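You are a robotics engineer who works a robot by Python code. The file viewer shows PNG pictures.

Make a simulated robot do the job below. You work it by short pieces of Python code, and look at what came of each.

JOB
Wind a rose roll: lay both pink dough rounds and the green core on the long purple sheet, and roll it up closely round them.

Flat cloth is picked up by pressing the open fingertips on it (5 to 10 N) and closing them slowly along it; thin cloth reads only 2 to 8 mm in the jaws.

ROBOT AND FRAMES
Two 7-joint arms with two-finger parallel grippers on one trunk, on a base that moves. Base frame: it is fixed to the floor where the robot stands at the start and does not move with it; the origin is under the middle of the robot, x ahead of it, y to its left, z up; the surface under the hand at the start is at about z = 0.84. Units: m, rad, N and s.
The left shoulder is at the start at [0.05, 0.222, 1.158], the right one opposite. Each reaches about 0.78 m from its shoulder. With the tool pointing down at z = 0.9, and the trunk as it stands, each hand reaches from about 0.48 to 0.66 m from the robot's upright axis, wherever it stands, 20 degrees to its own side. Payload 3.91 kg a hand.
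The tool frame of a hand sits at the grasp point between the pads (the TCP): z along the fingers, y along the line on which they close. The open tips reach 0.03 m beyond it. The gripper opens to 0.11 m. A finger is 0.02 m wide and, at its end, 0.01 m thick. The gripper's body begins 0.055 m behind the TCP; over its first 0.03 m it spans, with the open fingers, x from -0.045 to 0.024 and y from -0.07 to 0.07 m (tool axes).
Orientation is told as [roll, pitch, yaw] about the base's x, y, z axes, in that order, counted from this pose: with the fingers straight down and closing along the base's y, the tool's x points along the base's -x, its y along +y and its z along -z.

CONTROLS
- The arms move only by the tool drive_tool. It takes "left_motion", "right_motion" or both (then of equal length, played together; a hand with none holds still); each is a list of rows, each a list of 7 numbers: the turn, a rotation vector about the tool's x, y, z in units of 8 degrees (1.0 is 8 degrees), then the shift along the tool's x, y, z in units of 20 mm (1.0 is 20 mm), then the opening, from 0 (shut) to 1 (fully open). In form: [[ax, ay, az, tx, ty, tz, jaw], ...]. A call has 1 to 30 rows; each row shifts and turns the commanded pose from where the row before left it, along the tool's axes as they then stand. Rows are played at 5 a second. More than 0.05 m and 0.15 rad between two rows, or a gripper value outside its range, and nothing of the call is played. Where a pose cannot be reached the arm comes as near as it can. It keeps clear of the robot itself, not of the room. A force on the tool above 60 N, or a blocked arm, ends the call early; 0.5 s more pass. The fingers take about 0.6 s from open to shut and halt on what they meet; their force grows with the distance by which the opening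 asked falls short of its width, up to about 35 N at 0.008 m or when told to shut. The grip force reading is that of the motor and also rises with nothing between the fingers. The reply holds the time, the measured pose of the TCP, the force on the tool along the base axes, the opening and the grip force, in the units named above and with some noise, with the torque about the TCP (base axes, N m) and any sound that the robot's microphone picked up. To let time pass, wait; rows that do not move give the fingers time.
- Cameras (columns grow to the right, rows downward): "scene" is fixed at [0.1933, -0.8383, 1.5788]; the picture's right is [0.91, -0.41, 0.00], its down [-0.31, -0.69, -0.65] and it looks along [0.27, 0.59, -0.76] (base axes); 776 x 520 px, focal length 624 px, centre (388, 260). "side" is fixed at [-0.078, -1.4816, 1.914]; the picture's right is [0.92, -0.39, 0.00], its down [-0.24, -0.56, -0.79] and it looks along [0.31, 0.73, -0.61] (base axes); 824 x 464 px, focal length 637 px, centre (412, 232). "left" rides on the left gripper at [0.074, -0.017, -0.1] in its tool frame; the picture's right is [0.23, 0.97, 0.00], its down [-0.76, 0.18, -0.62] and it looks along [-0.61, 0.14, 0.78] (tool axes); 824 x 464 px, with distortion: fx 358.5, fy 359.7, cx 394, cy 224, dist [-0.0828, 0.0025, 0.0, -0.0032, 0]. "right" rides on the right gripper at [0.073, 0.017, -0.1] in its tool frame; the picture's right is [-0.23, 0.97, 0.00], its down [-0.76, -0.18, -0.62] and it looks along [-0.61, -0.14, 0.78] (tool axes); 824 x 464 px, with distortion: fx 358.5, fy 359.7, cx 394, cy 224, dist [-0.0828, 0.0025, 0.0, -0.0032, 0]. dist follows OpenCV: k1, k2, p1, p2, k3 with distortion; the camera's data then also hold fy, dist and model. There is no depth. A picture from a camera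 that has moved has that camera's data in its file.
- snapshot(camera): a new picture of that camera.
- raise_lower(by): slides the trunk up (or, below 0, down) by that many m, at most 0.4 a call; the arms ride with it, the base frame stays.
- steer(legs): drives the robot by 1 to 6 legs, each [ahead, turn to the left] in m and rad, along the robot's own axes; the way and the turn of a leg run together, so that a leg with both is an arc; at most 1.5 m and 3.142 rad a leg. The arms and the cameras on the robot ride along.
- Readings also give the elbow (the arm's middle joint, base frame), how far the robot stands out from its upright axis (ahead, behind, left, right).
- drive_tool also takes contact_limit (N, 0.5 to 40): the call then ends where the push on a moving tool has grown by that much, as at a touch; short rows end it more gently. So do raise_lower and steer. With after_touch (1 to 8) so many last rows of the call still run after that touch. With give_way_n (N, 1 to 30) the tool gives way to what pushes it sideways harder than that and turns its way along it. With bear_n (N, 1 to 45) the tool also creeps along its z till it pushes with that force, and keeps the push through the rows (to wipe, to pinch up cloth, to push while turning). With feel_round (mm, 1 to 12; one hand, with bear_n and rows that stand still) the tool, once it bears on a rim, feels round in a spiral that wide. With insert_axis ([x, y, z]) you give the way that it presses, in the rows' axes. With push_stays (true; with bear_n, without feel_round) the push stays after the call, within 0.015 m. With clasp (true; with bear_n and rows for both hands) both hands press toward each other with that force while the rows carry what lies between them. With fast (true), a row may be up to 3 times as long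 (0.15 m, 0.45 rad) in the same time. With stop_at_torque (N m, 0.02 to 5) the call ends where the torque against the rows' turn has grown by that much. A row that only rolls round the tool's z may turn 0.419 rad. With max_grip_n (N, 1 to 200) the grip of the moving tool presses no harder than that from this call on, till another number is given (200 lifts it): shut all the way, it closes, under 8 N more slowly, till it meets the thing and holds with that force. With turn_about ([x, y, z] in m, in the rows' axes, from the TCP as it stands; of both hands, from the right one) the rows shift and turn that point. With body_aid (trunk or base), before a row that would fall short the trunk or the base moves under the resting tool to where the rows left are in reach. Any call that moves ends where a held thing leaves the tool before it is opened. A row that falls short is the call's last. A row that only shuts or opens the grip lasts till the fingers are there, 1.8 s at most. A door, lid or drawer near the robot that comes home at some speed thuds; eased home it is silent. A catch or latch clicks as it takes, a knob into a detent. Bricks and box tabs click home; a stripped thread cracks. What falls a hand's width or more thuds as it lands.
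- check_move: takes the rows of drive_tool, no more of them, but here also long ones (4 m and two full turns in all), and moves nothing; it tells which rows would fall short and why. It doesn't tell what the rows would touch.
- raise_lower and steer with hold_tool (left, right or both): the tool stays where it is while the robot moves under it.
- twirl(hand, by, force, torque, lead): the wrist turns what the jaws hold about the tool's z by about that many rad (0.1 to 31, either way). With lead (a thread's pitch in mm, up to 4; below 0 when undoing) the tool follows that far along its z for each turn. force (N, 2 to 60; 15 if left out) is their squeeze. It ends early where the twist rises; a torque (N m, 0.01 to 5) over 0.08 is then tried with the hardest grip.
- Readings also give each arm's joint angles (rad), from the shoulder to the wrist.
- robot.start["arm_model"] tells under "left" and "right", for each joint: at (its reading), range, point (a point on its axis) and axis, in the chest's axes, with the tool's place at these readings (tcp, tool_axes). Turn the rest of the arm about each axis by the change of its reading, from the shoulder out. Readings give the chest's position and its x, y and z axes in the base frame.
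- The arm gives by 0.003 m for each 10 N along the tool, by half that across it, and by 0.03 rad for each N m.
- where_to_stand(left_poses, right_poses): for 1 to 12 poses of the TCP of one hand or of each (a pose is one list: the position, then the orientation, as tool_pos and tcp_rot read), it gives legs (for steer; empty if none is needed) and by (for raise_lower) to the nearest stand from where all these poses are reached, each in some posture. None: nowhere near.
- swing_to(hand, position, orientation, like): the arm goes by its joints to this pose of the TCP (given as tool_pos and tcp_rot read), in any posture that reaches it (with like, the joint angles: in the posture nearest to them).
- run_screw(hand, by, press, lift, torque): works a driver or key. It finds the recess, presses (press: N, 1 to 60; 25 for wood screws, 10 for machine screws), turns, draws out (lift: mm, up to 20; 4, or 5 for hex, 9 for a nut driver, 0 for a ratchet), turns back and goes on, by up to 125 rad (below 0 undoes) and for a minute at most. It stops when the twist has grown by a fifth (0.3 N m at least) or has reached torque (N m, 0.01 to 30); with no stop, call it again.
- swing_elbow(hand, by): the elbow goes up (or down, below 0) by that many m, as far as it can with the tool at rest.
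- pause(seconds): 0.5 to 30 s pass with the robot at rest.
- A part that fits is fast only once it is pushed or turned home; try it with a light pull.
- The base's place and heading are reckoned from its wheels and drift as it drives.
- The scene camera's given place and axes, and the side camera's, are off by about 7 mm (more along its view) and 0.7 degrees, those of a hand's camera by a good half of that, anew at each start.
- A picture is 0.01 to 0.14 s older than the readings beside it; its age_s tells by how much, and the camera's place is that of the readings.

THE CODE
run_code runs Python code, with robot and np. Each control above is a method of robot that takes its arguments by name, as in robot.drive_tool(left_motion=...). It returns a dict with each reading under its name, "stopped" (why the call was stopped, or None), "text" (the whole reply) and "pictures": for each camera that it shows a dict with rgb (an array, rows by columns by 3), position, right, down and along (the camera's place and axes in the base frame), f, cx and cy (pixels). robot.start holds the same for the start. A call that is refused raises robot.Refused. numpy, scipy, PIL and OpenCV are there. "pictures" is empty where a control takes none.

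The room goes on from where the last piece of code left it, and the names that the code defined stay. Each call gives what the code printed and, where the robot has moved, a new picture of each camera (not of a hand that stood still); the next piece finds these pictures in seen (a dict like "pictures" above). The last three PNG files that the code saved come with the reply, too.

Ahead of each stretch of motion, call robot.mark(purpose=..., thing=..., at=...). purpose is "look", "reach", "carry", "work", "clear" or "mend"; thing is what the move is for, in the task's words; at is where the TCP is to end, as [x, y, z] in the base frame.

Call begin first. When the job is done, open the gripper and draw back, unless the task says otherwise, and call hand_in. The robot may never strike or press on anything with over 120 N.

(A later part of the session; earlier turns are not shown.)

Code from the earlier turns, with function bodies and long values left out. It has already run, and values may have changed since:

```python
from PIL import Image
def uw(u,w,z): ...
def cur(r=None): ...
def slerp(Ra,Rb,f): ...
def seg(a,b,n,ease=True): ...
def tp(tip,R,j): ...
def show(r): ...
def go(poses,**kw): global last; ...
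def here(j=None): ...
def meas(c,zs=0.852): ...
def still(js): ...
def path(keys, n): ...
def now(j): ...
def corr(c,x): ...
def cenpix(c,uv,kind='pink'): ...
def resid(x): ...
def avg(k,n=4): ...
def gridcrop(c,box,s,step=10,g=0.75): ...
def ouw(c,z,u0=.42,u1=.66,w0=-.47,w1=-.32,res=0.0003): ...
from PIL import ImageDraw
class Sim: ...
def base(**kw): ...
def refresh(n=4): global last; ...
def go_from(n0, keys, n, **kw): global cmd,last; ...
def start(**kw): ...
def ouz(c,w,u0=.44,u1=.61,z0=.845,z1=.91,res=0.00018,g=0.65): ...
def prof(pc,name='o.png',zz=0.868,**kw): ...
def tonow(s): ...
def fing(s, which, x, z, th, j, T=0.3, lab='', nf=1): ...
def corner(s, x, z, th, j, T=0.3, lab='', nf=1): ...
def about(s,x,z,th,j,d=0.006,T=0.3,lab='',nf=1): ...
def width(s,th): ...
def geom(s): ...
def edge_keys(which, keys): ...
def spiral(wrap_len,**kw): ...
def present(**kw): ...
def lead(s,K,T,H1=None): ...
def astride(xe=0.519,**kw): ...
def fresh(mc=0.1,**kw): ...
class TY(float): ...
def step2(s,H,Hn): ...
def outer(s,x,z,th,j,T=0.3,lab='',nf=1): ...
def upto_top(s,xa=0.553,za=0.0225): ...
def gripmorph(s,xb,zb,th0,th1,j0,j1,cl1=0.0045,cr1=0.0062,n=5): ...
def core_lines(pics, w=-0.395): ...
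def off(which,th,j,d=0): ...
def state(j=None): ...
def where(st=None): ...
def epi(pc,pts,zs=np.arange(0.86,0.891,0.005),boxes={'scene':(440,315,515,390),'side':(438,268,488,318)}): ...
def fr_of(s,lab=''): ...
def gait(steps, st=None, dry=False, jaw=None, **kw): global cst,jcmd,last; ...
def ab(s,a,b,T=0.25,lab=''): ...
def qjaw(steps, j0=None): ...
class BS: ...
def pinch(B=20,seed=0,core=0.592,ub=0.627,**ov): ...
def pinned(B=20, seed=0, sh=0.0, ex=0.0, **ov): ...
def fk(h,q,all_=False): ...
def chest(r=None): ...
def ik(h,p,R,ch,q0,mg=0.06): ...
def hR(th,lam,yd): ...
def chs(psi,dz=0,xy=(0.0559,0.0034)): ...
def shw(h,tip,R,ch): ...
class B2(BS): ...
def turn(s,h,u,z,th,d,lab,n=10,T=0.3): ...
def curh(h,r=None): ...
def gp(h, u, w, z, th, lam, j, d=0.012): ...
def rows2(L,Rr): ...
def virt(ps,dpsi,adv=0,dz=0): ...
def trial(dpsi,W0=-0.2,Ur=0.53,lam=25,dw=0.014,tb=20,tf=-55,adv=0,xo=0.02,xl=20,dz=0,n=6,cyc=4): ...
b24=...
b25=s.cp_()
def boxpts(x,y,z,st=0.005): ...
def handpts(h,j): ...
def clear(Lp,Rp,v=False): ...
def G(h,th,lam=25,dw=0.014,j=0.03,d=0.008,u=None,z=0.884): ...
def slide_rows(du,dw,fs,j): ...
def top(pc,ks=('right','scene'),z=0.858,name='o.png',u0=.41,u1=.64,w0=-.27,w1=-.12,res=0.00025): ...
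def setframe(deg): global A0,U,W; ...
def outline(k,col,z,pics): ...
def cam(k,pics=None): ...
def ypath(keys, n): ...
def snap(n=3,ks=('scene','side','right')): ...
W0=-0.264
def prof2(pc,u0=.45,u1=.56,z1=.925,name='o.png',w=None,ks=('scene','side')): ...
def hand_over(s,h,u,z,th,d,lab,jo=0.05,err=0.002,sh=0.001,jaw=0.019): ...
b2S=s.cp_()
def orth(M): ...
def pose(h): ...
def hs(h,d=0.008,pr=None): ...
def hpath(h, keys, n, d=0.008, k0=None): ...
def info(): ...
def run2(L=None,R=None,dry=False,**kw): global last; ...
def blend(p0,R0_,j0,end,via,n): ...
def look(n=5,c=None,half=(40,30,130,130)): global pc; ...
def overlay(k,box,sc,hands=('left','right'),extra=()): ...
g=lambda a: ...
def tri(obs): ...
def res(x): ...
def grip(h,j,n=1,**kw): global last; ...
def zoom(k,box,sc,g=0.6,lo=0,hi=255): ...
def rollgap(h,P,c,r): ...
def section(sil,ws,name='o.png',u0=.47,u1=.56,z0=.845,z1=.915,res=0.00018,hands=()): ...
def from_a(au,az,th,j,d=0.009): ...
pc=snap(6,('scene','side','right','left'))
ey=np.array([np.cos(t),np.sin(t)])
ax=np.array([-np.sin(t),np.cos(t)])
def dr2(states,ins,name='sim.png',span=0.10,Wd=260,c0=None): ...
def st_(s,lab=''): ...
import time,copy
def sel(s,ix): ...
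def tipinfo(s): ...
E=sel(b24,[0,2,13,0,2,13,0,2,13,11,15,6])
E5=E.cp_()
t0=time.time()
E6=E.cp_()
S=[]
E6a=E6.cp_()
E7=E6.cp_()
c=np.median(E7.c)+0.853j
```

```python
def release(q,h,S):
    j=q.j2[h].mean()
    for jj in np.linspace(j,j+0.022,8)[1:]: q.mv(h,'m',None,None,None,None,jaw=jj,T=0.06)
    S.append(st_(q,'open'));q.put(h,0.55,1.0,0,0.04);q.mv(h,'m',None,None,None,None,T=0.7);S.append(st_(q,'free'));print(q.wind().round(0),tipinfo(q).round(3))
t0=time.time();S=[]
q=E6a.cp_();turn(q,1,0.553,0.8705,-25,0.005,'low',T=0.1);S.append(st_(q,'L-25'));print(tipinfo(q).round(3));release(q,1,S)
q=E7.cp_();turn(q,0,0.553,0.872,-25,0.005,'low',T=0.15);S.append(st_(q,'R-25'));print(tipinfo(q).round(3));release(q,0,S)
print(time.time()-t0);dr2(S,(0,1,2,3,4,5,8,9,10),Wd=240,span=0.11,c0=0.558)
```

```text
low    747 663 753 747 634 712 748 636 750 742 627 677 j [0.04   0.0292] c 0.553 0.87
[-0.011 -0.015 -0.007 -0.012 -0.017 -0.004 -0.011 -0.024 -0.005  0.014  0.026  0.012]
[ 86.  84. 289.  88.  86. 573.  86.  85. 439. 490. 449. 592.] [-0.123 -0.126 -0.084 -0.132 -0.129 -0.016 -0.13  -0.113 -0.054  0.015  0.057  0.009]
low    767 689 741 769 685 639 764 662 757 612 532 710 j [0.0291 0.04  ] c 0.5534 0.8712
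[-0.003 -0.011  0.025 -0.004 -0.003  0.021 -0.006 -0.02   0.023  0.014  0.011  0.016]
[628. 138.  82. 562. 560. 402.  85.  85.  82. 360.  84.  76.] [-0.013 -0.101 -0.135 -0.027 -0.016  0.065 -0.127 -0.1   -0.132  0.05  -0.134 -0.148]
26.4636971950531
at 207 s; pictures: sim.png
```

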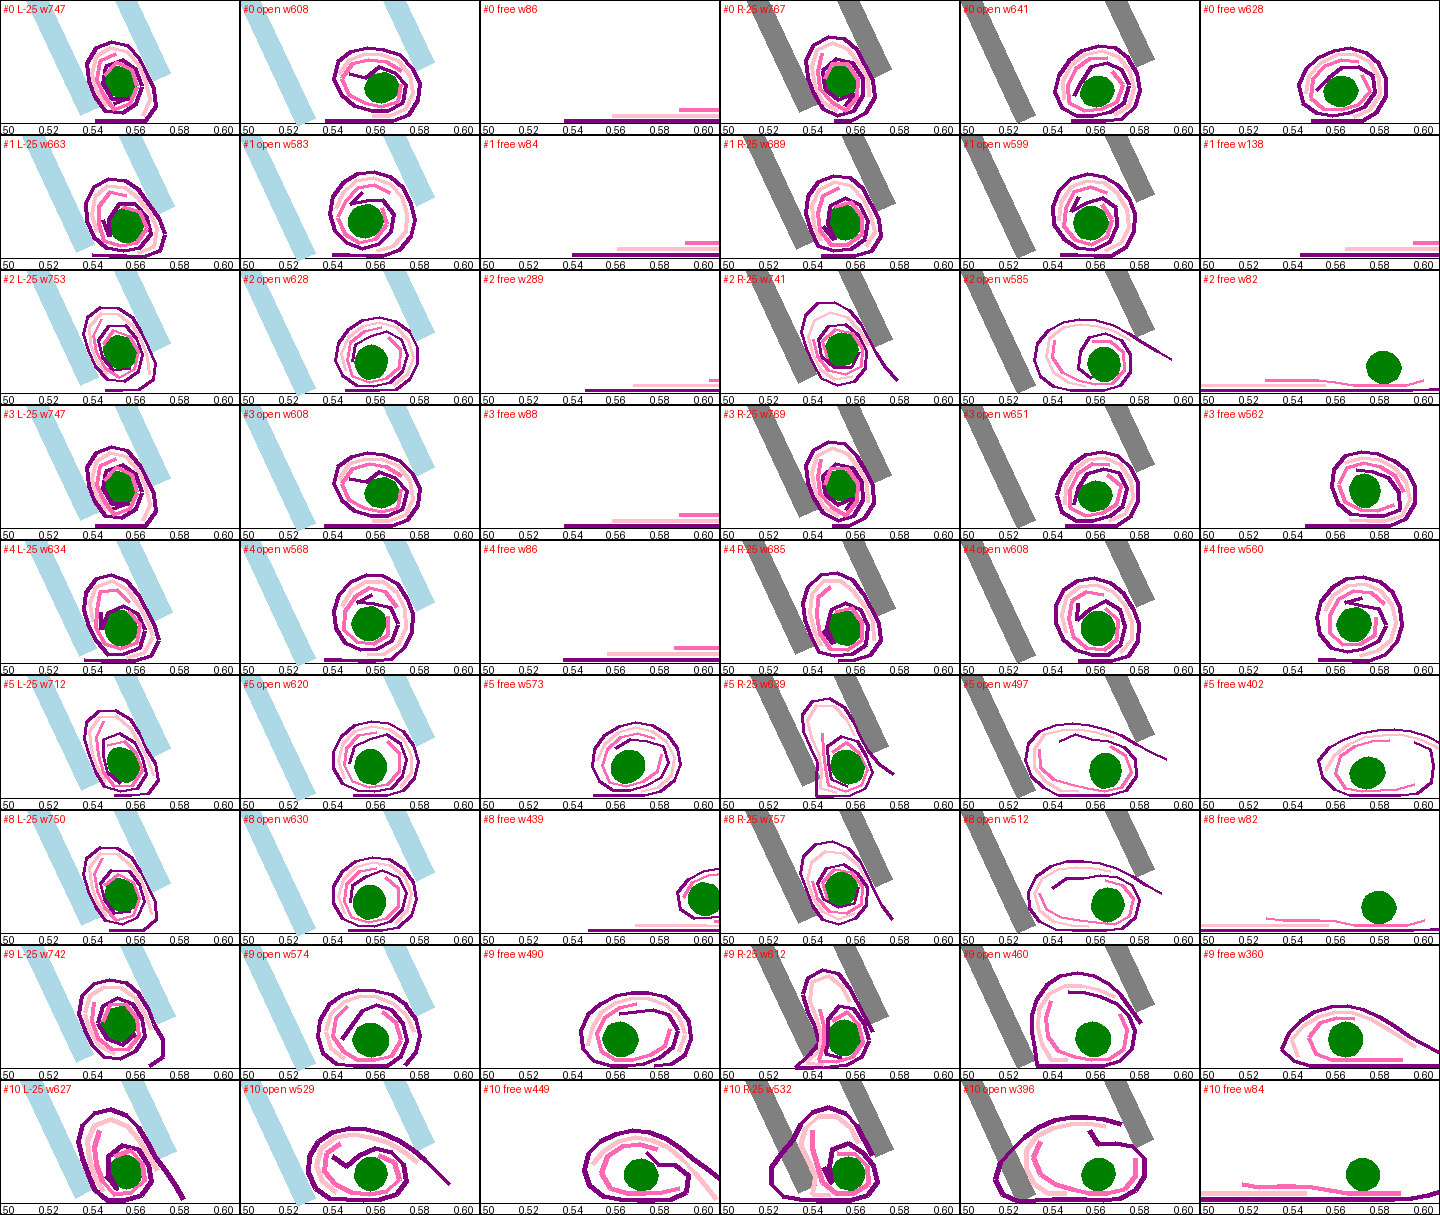

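```python
kR=hs('right');kL=hs('left',0.006);print(kL.round(4),kR.round(4))
c2=kR[[0,2]]+0.012*ax+0.003*ey
n=23
Rp=hpath('right',[(3,c2[0],kR[1]-0.004,c2[1],-51,13,0.033),(6,0.488,-0.296,0.911,-46,20,0.038),(10,0.494,-0.318,0.924,-33,31,0.044),(16,0.508,-0.323,0.928,-6,36,0.052),(23,0.518,-0.310,0.914,18,25,0.052)],n)
Lp=[(*pose('left'),0.0203)]*5+hpath('left',[(0.3,kL[0],kL[1],kL[2]+0.001,-2,21,None),(0.65,kL[0]+0.001,kL[1],0.8805,-27,21,None),(1,kL[0]+0.002,kL[1],0.885,-50,21,None)],18,d=0.006)
print([round(rollgap('right',r,hs('left',0.006,l[:2])[[0,2]]+[0.001,0.002],0.017),4) for l,r in zip(Lp,Rp)])
print([clear(l,r)[0][0][0] for l,r in zip(Lp,Rp)],[round(r[2],4) for r in Rp])
run2(Lp,Rp,dry=True)
```

```text
[ 0.5117 -0.2441  0.8766 17.9984 22.1262  0.0203] [  0.5112  -0.2768   0.8867 -51.5775  11.6578   0.029 ]
[-0.0089, -0.0091, -0.0054, 0.0004, 0.0096, 0.0145, 0.016, 0.0185, 0.021, 0.023, 0.0241, 0.0257, 0.0266, 0.0285, 0.0292, 0.0289, 0.0272, 0.0248, 0.0219, 0.0187, 0.0152, 0.0119, 0.0092]
[0.0144, 0.0157, 0.0178, 0.0217, 0.03, 0.0386, 0.0458, 0.0467, 0.0399, 0.0389, 0.0413, 0.0317, 0.0292, 0.0301, 0.0326, 0.0331, 0.0408, 0.0508, 0.0513, 0.0514, 0.0509, 0.0507, 0.0494] [np.float64(0.029), np.float64(0.029), np.float64(0.033), np.float64(0.033), np.float64(0.038), np.float64(0.038), np.float64(0.038), np.float64(0.044), np.float64(0.044), np.float64(0.044), np.float64(0.044), np.float64(0.0473), np.float64(0.0473), np.float64(0.052), np.float64(0.052), np.float64(0.052), np.float64(0.052), np.float64(0.052), np.float64(0.052), np.float64(0.052), np.float64(0.052), np.float64(0.052), np.float64(0.052)]
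closest 0 [(0.0144, 'L fingers', 'R fingers'), (0.0294, 'L body', 'R body')] end [(0.0494, 'L fingers', 'R fingers'), (0.0529, 'L camera', 'R body')] lowest body/finger L [0.8712 0.8611] R [0.8773 0.864 ]
largest step [np.float64(4.0), np.float64(4.9)] [np.float64(0.0015), np.float64(0.0108)]
every row is in reach
at 207 s; pictures: scene, side
```

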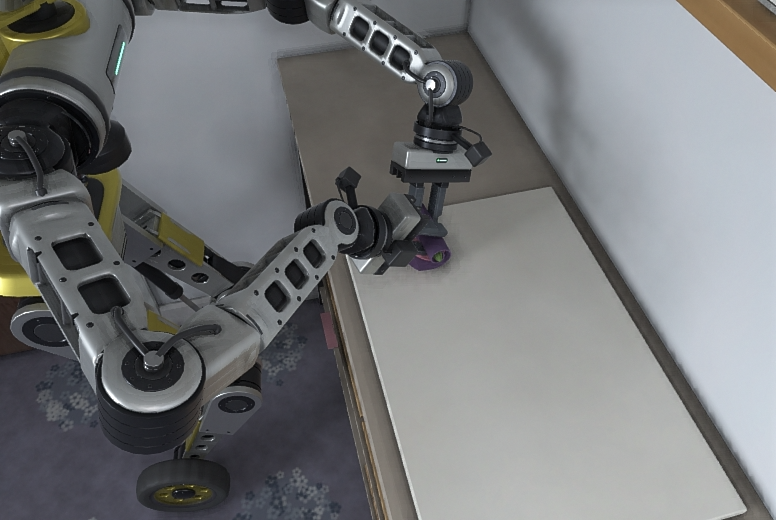

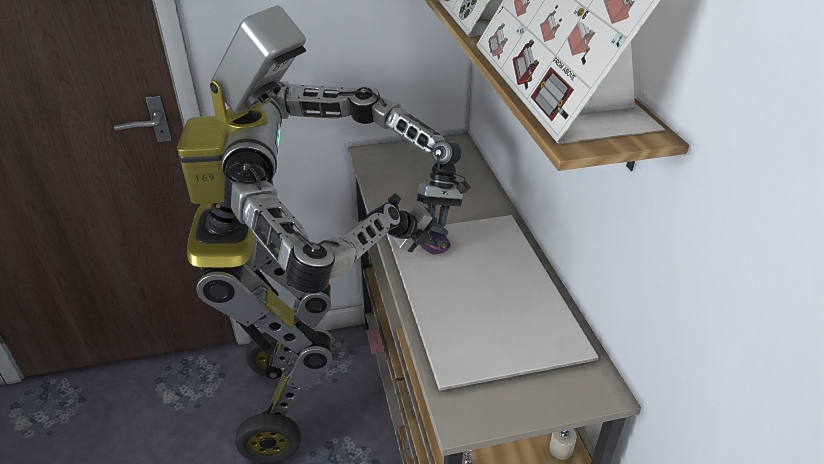

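```python
robot.mark(purpose='work',thing='purple sheet',at=[float(x) for x in Lp[-1][0]])
run2(Lp[:14],Rp[:14],contact_limit=7)
look(c=uw(0.51,W0,0.88))
```

```text
left tip [ 0.5139 -0.2434  0.8714] tilt -16.1 lean 20.9 yaw 0.2 j 0.0211 g 2.0 F [-0.81  0.26  0.6 ] dread [-0.0003 -0.0018  0.0008]
     {'B': [0.4951, 0.866], 'b': [0.5037, 0.8685], 'a': [0.524, 0.8744], 'A': [0.5327, 0.8769]} q [1.92, -0.16, -2.2, 1.34, -1.36, 0.68, 0.07]
right tip [ 0.5065 -0.3201  0.9211] tilt -14.7 lean 35.2 yaw -0.1 j 0.0522 g 0.1 F [ 0.99  0.15 -0.7 ] dread [-0.001  -0.0004  0.001 ]
     {'B': [0.4725, 0.9122], 'b': [0.4812, 0.9145], 'a': [0.5317, 0.9278], 'A': [0.5404, 0.93]} q [1.58, 0.98, -1.64, 1.44, -0.97, 1.18, -1.56]
t 211.2 None
at 211 s; pictures: scene, right, left, side, z.png, o.png
```

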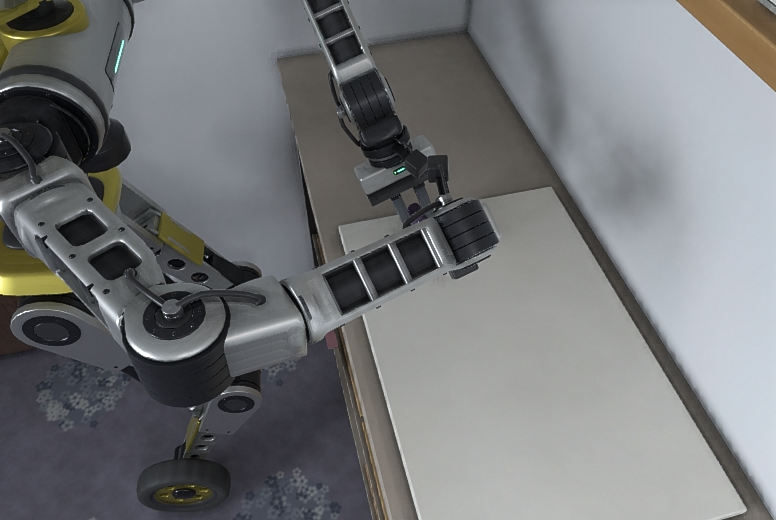

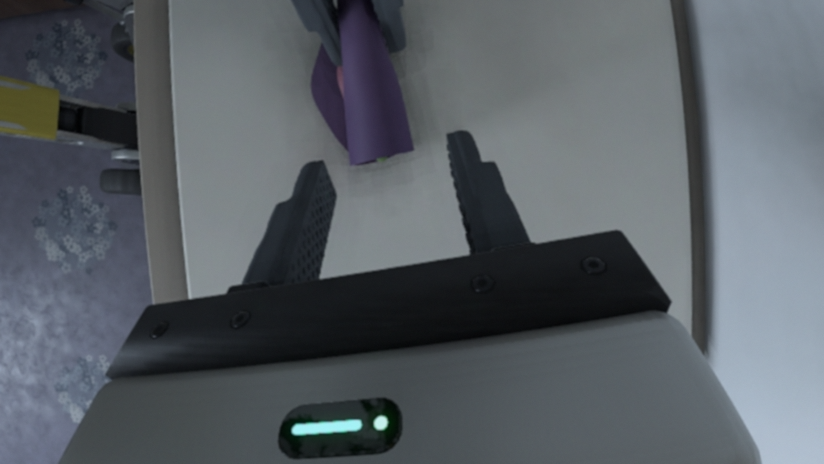

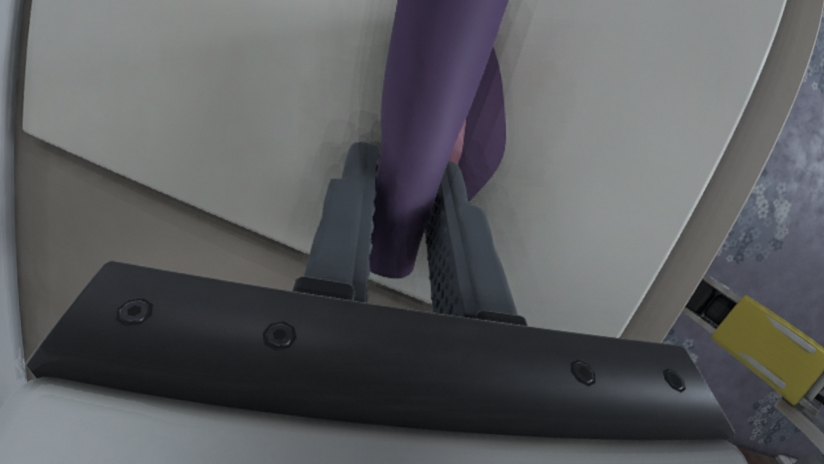

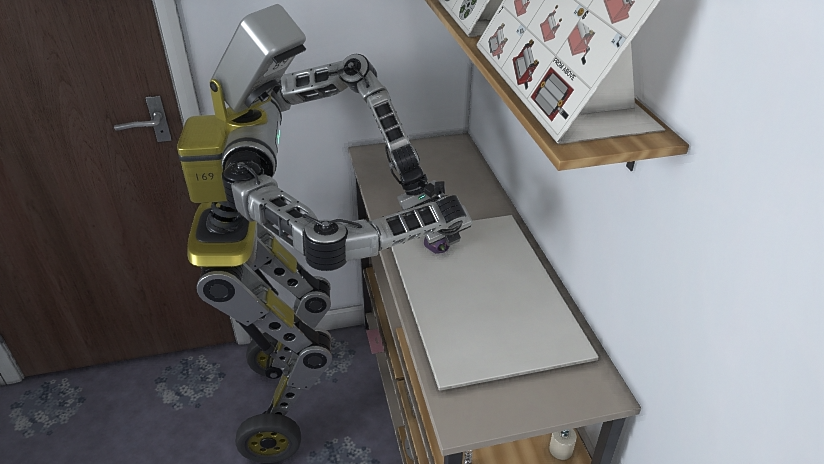

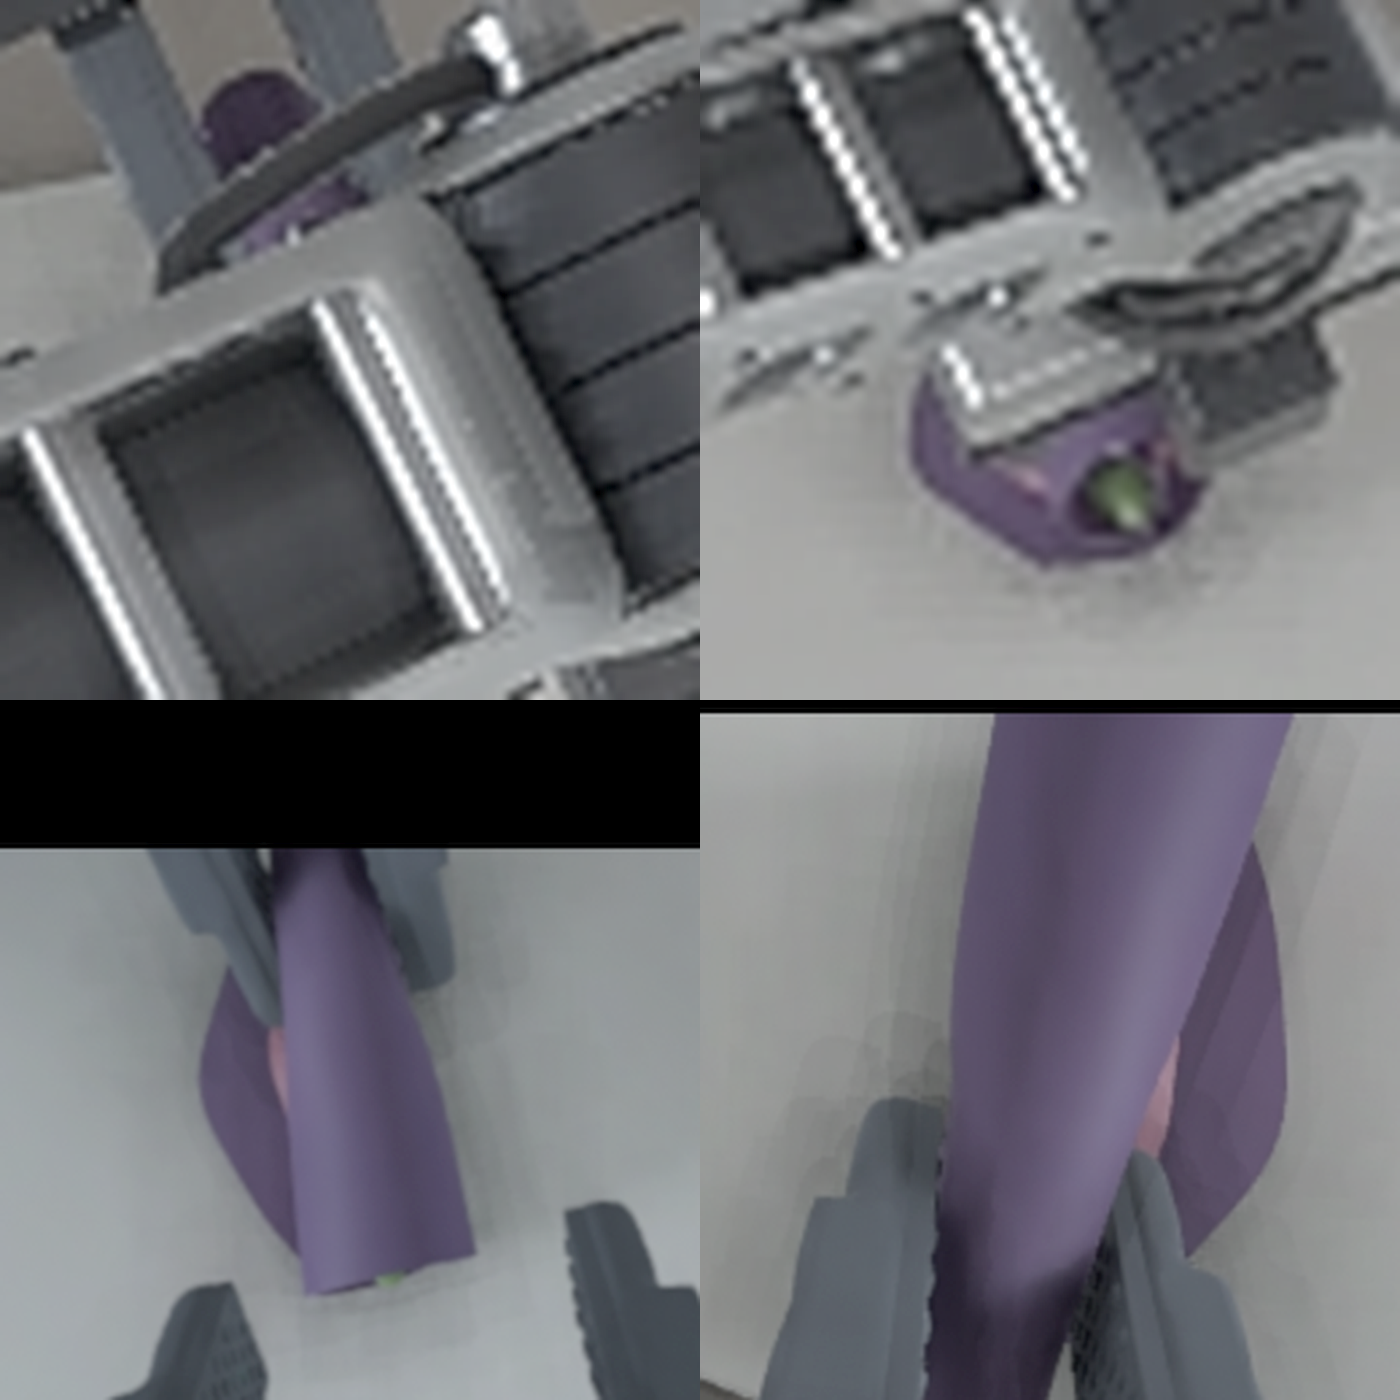

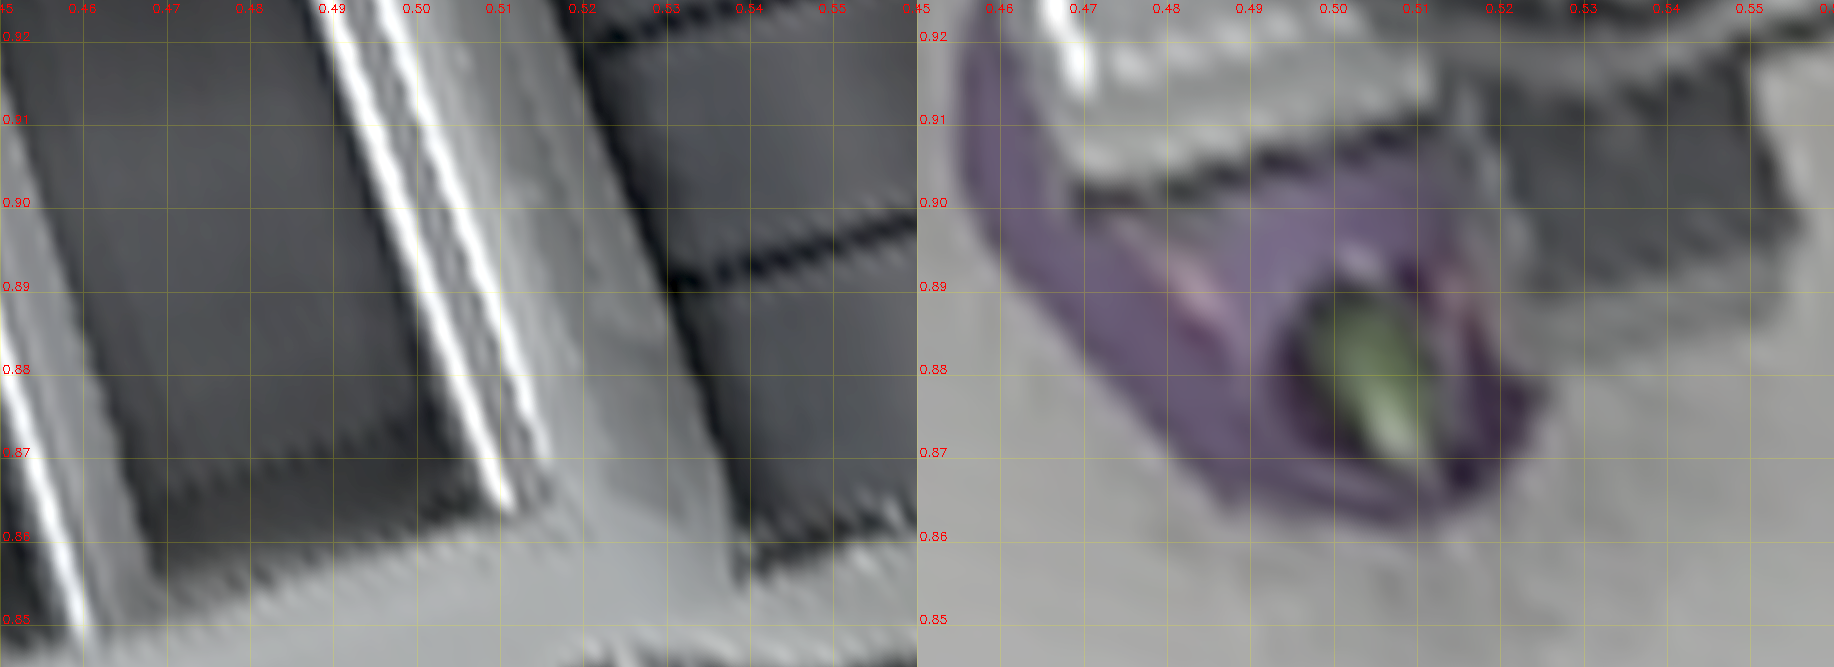

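```python
def tops(name='o.png',zs=(0.855,0.875),ks=('left','right')):
    Image.fromarray(np.vstack([np.hstack([ouw(cam(k,pc),z,u0=.44,u1=.57,w0=-.33,w1=-.19,res=0.0002) for k in ks]) for z in zs])).save(name)
tops('a.png',zs=(0.855,))
run2(Lp[14:],Rp[14:],contact_limit=7)
look(c=uw(0.51,W0,0.88))
```

```text
left tip [ 0.5168 -0.2445  0.8825] tilt -50.3 lean 21.0 yaw -0.0 j 0.0211 g 1.8 F [-0.69 -0.13 -0.1 ] dread [ 0.0012 -0.0018 -0.0006]
     {'B': [0.5043, 0.8674], 'b': [0.51, 0.8744], 'a': [0.5235, 0.8906], 'A': [0.5293, 0.8975]} q [1.89, -0.26, -2.21, 1.59, -2.32, 1.04, 0.79]
right tip [ 0.5153 -0.3113  0.9068] tilt 18.0 lean 25.1 yaw -0.1 j 0.0522 g 0.1 F [ 0.8  -0.06 -1.  ] dread [-0.0002  0.     -0.0018]
     {'B': [0.4819, 0.9176], 'b': [0.4905, 0.9148], 'a': [0.5401, 0.8987], 'A': [0.5487, 0.8959]} q [1.64, 0.48, -1.83, 0.79, -0.9, 1.72, -1.43]
t 213.7 None
at 214 s; pictures: scene, right, left, side, a.png, z.png, o.png
```

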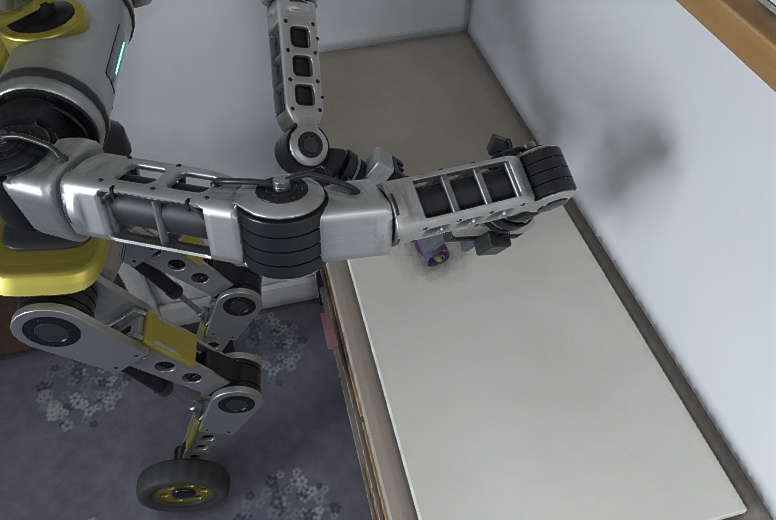

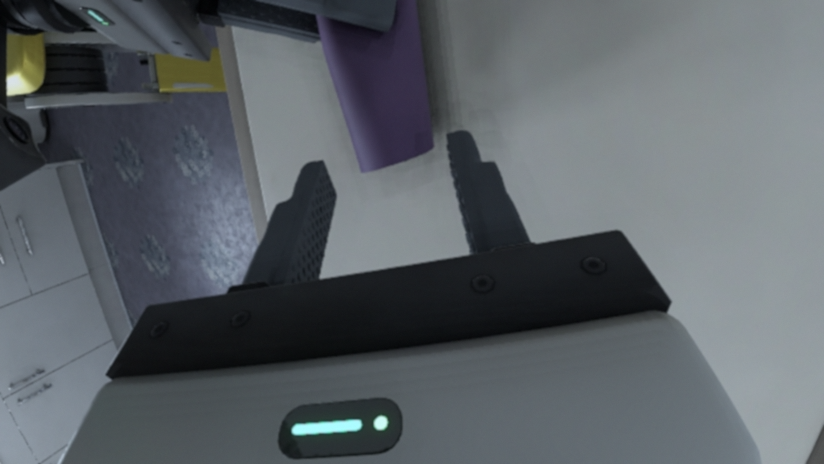

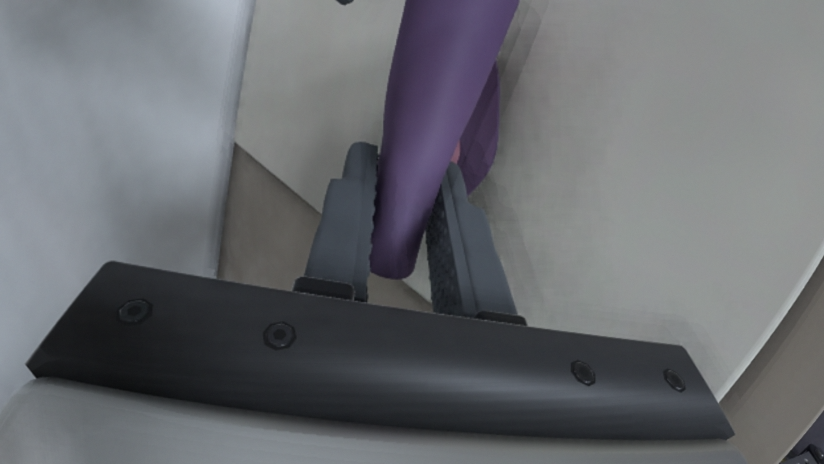

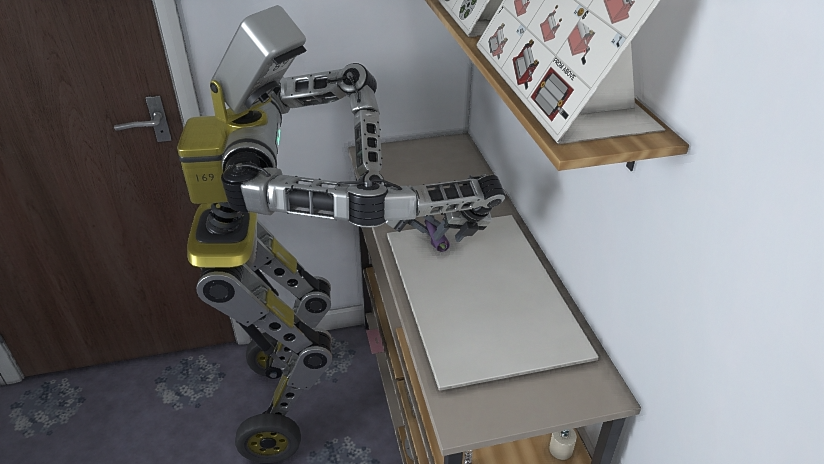

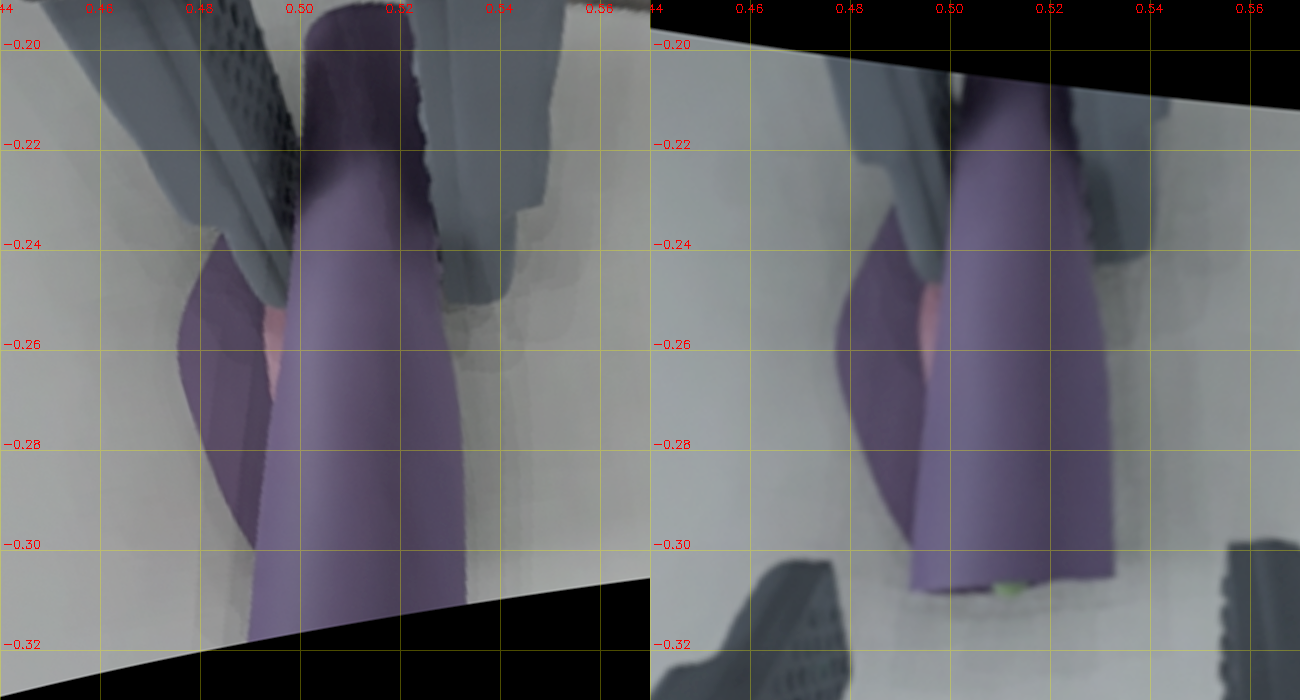

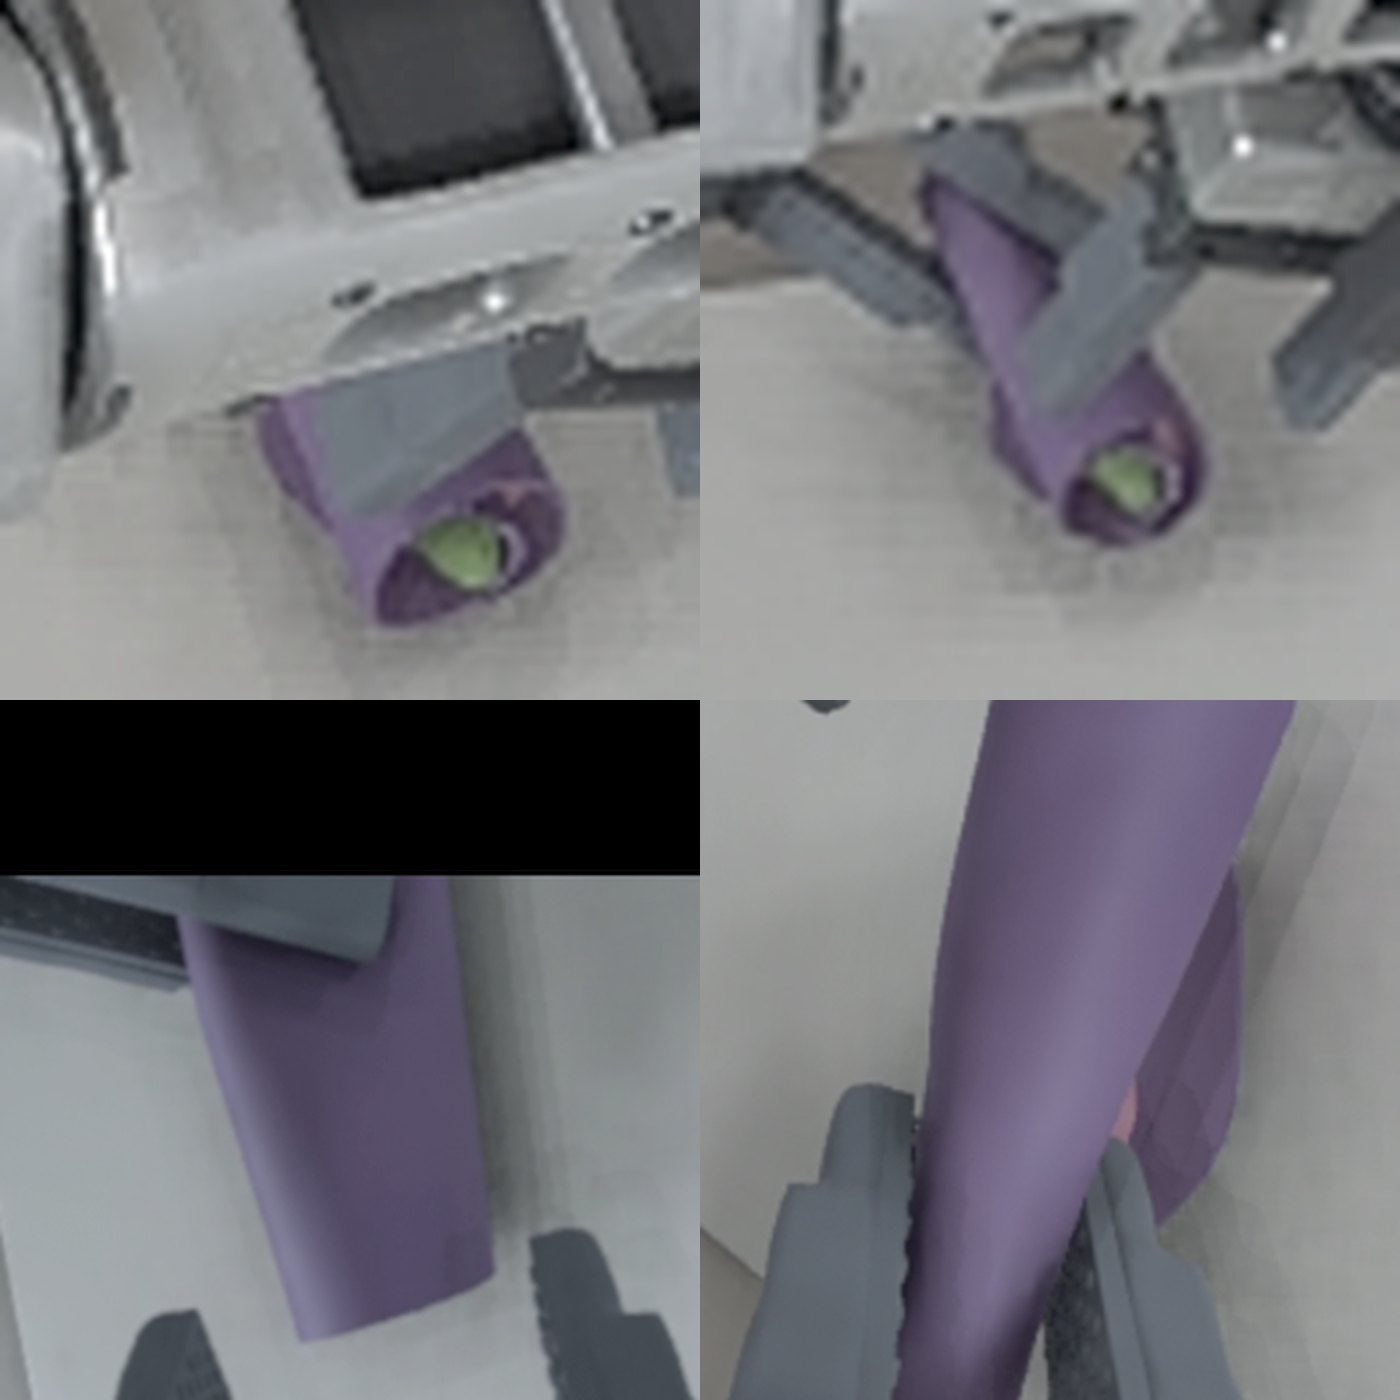

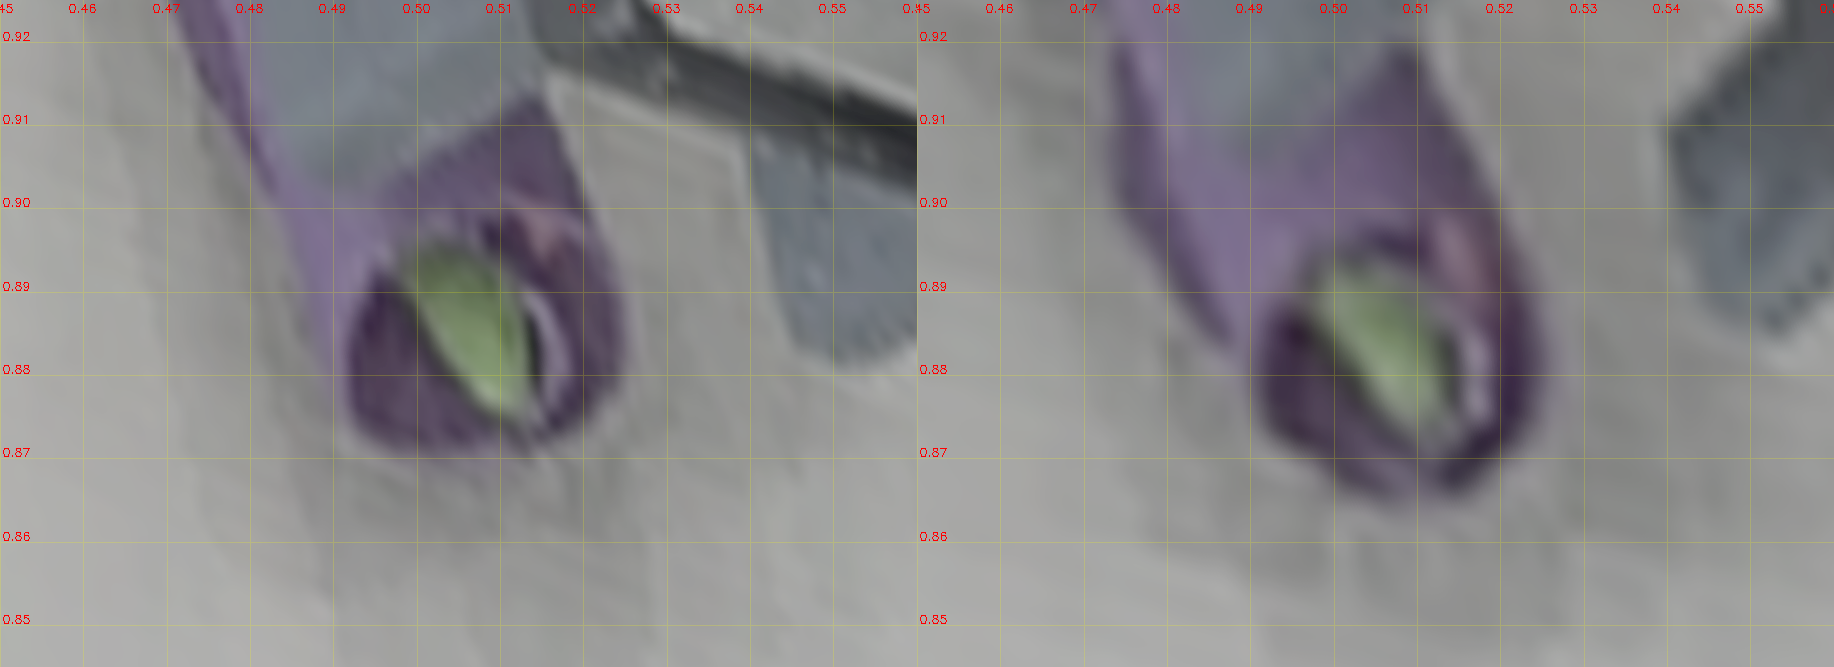

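```python
pc=snap(8,('scene','side','right','left'))
tops('o.png')
Image.fromarray(np.hstack([zoom('left',(360,0,540,280),4,0.8,15,160),zoom('right',(290,0,470,280),4,0.8,15,160)])).save('a.png')
Image.fromarray(np.hstack([zoom('scene',(410,230,455,275),20,0.8,30,180),zoom('side',(418,215,463,260),20,0.8,30,180)])).save('b.png')
```

```text
at 214 s; pictures: o.png, a.png, b.png
```

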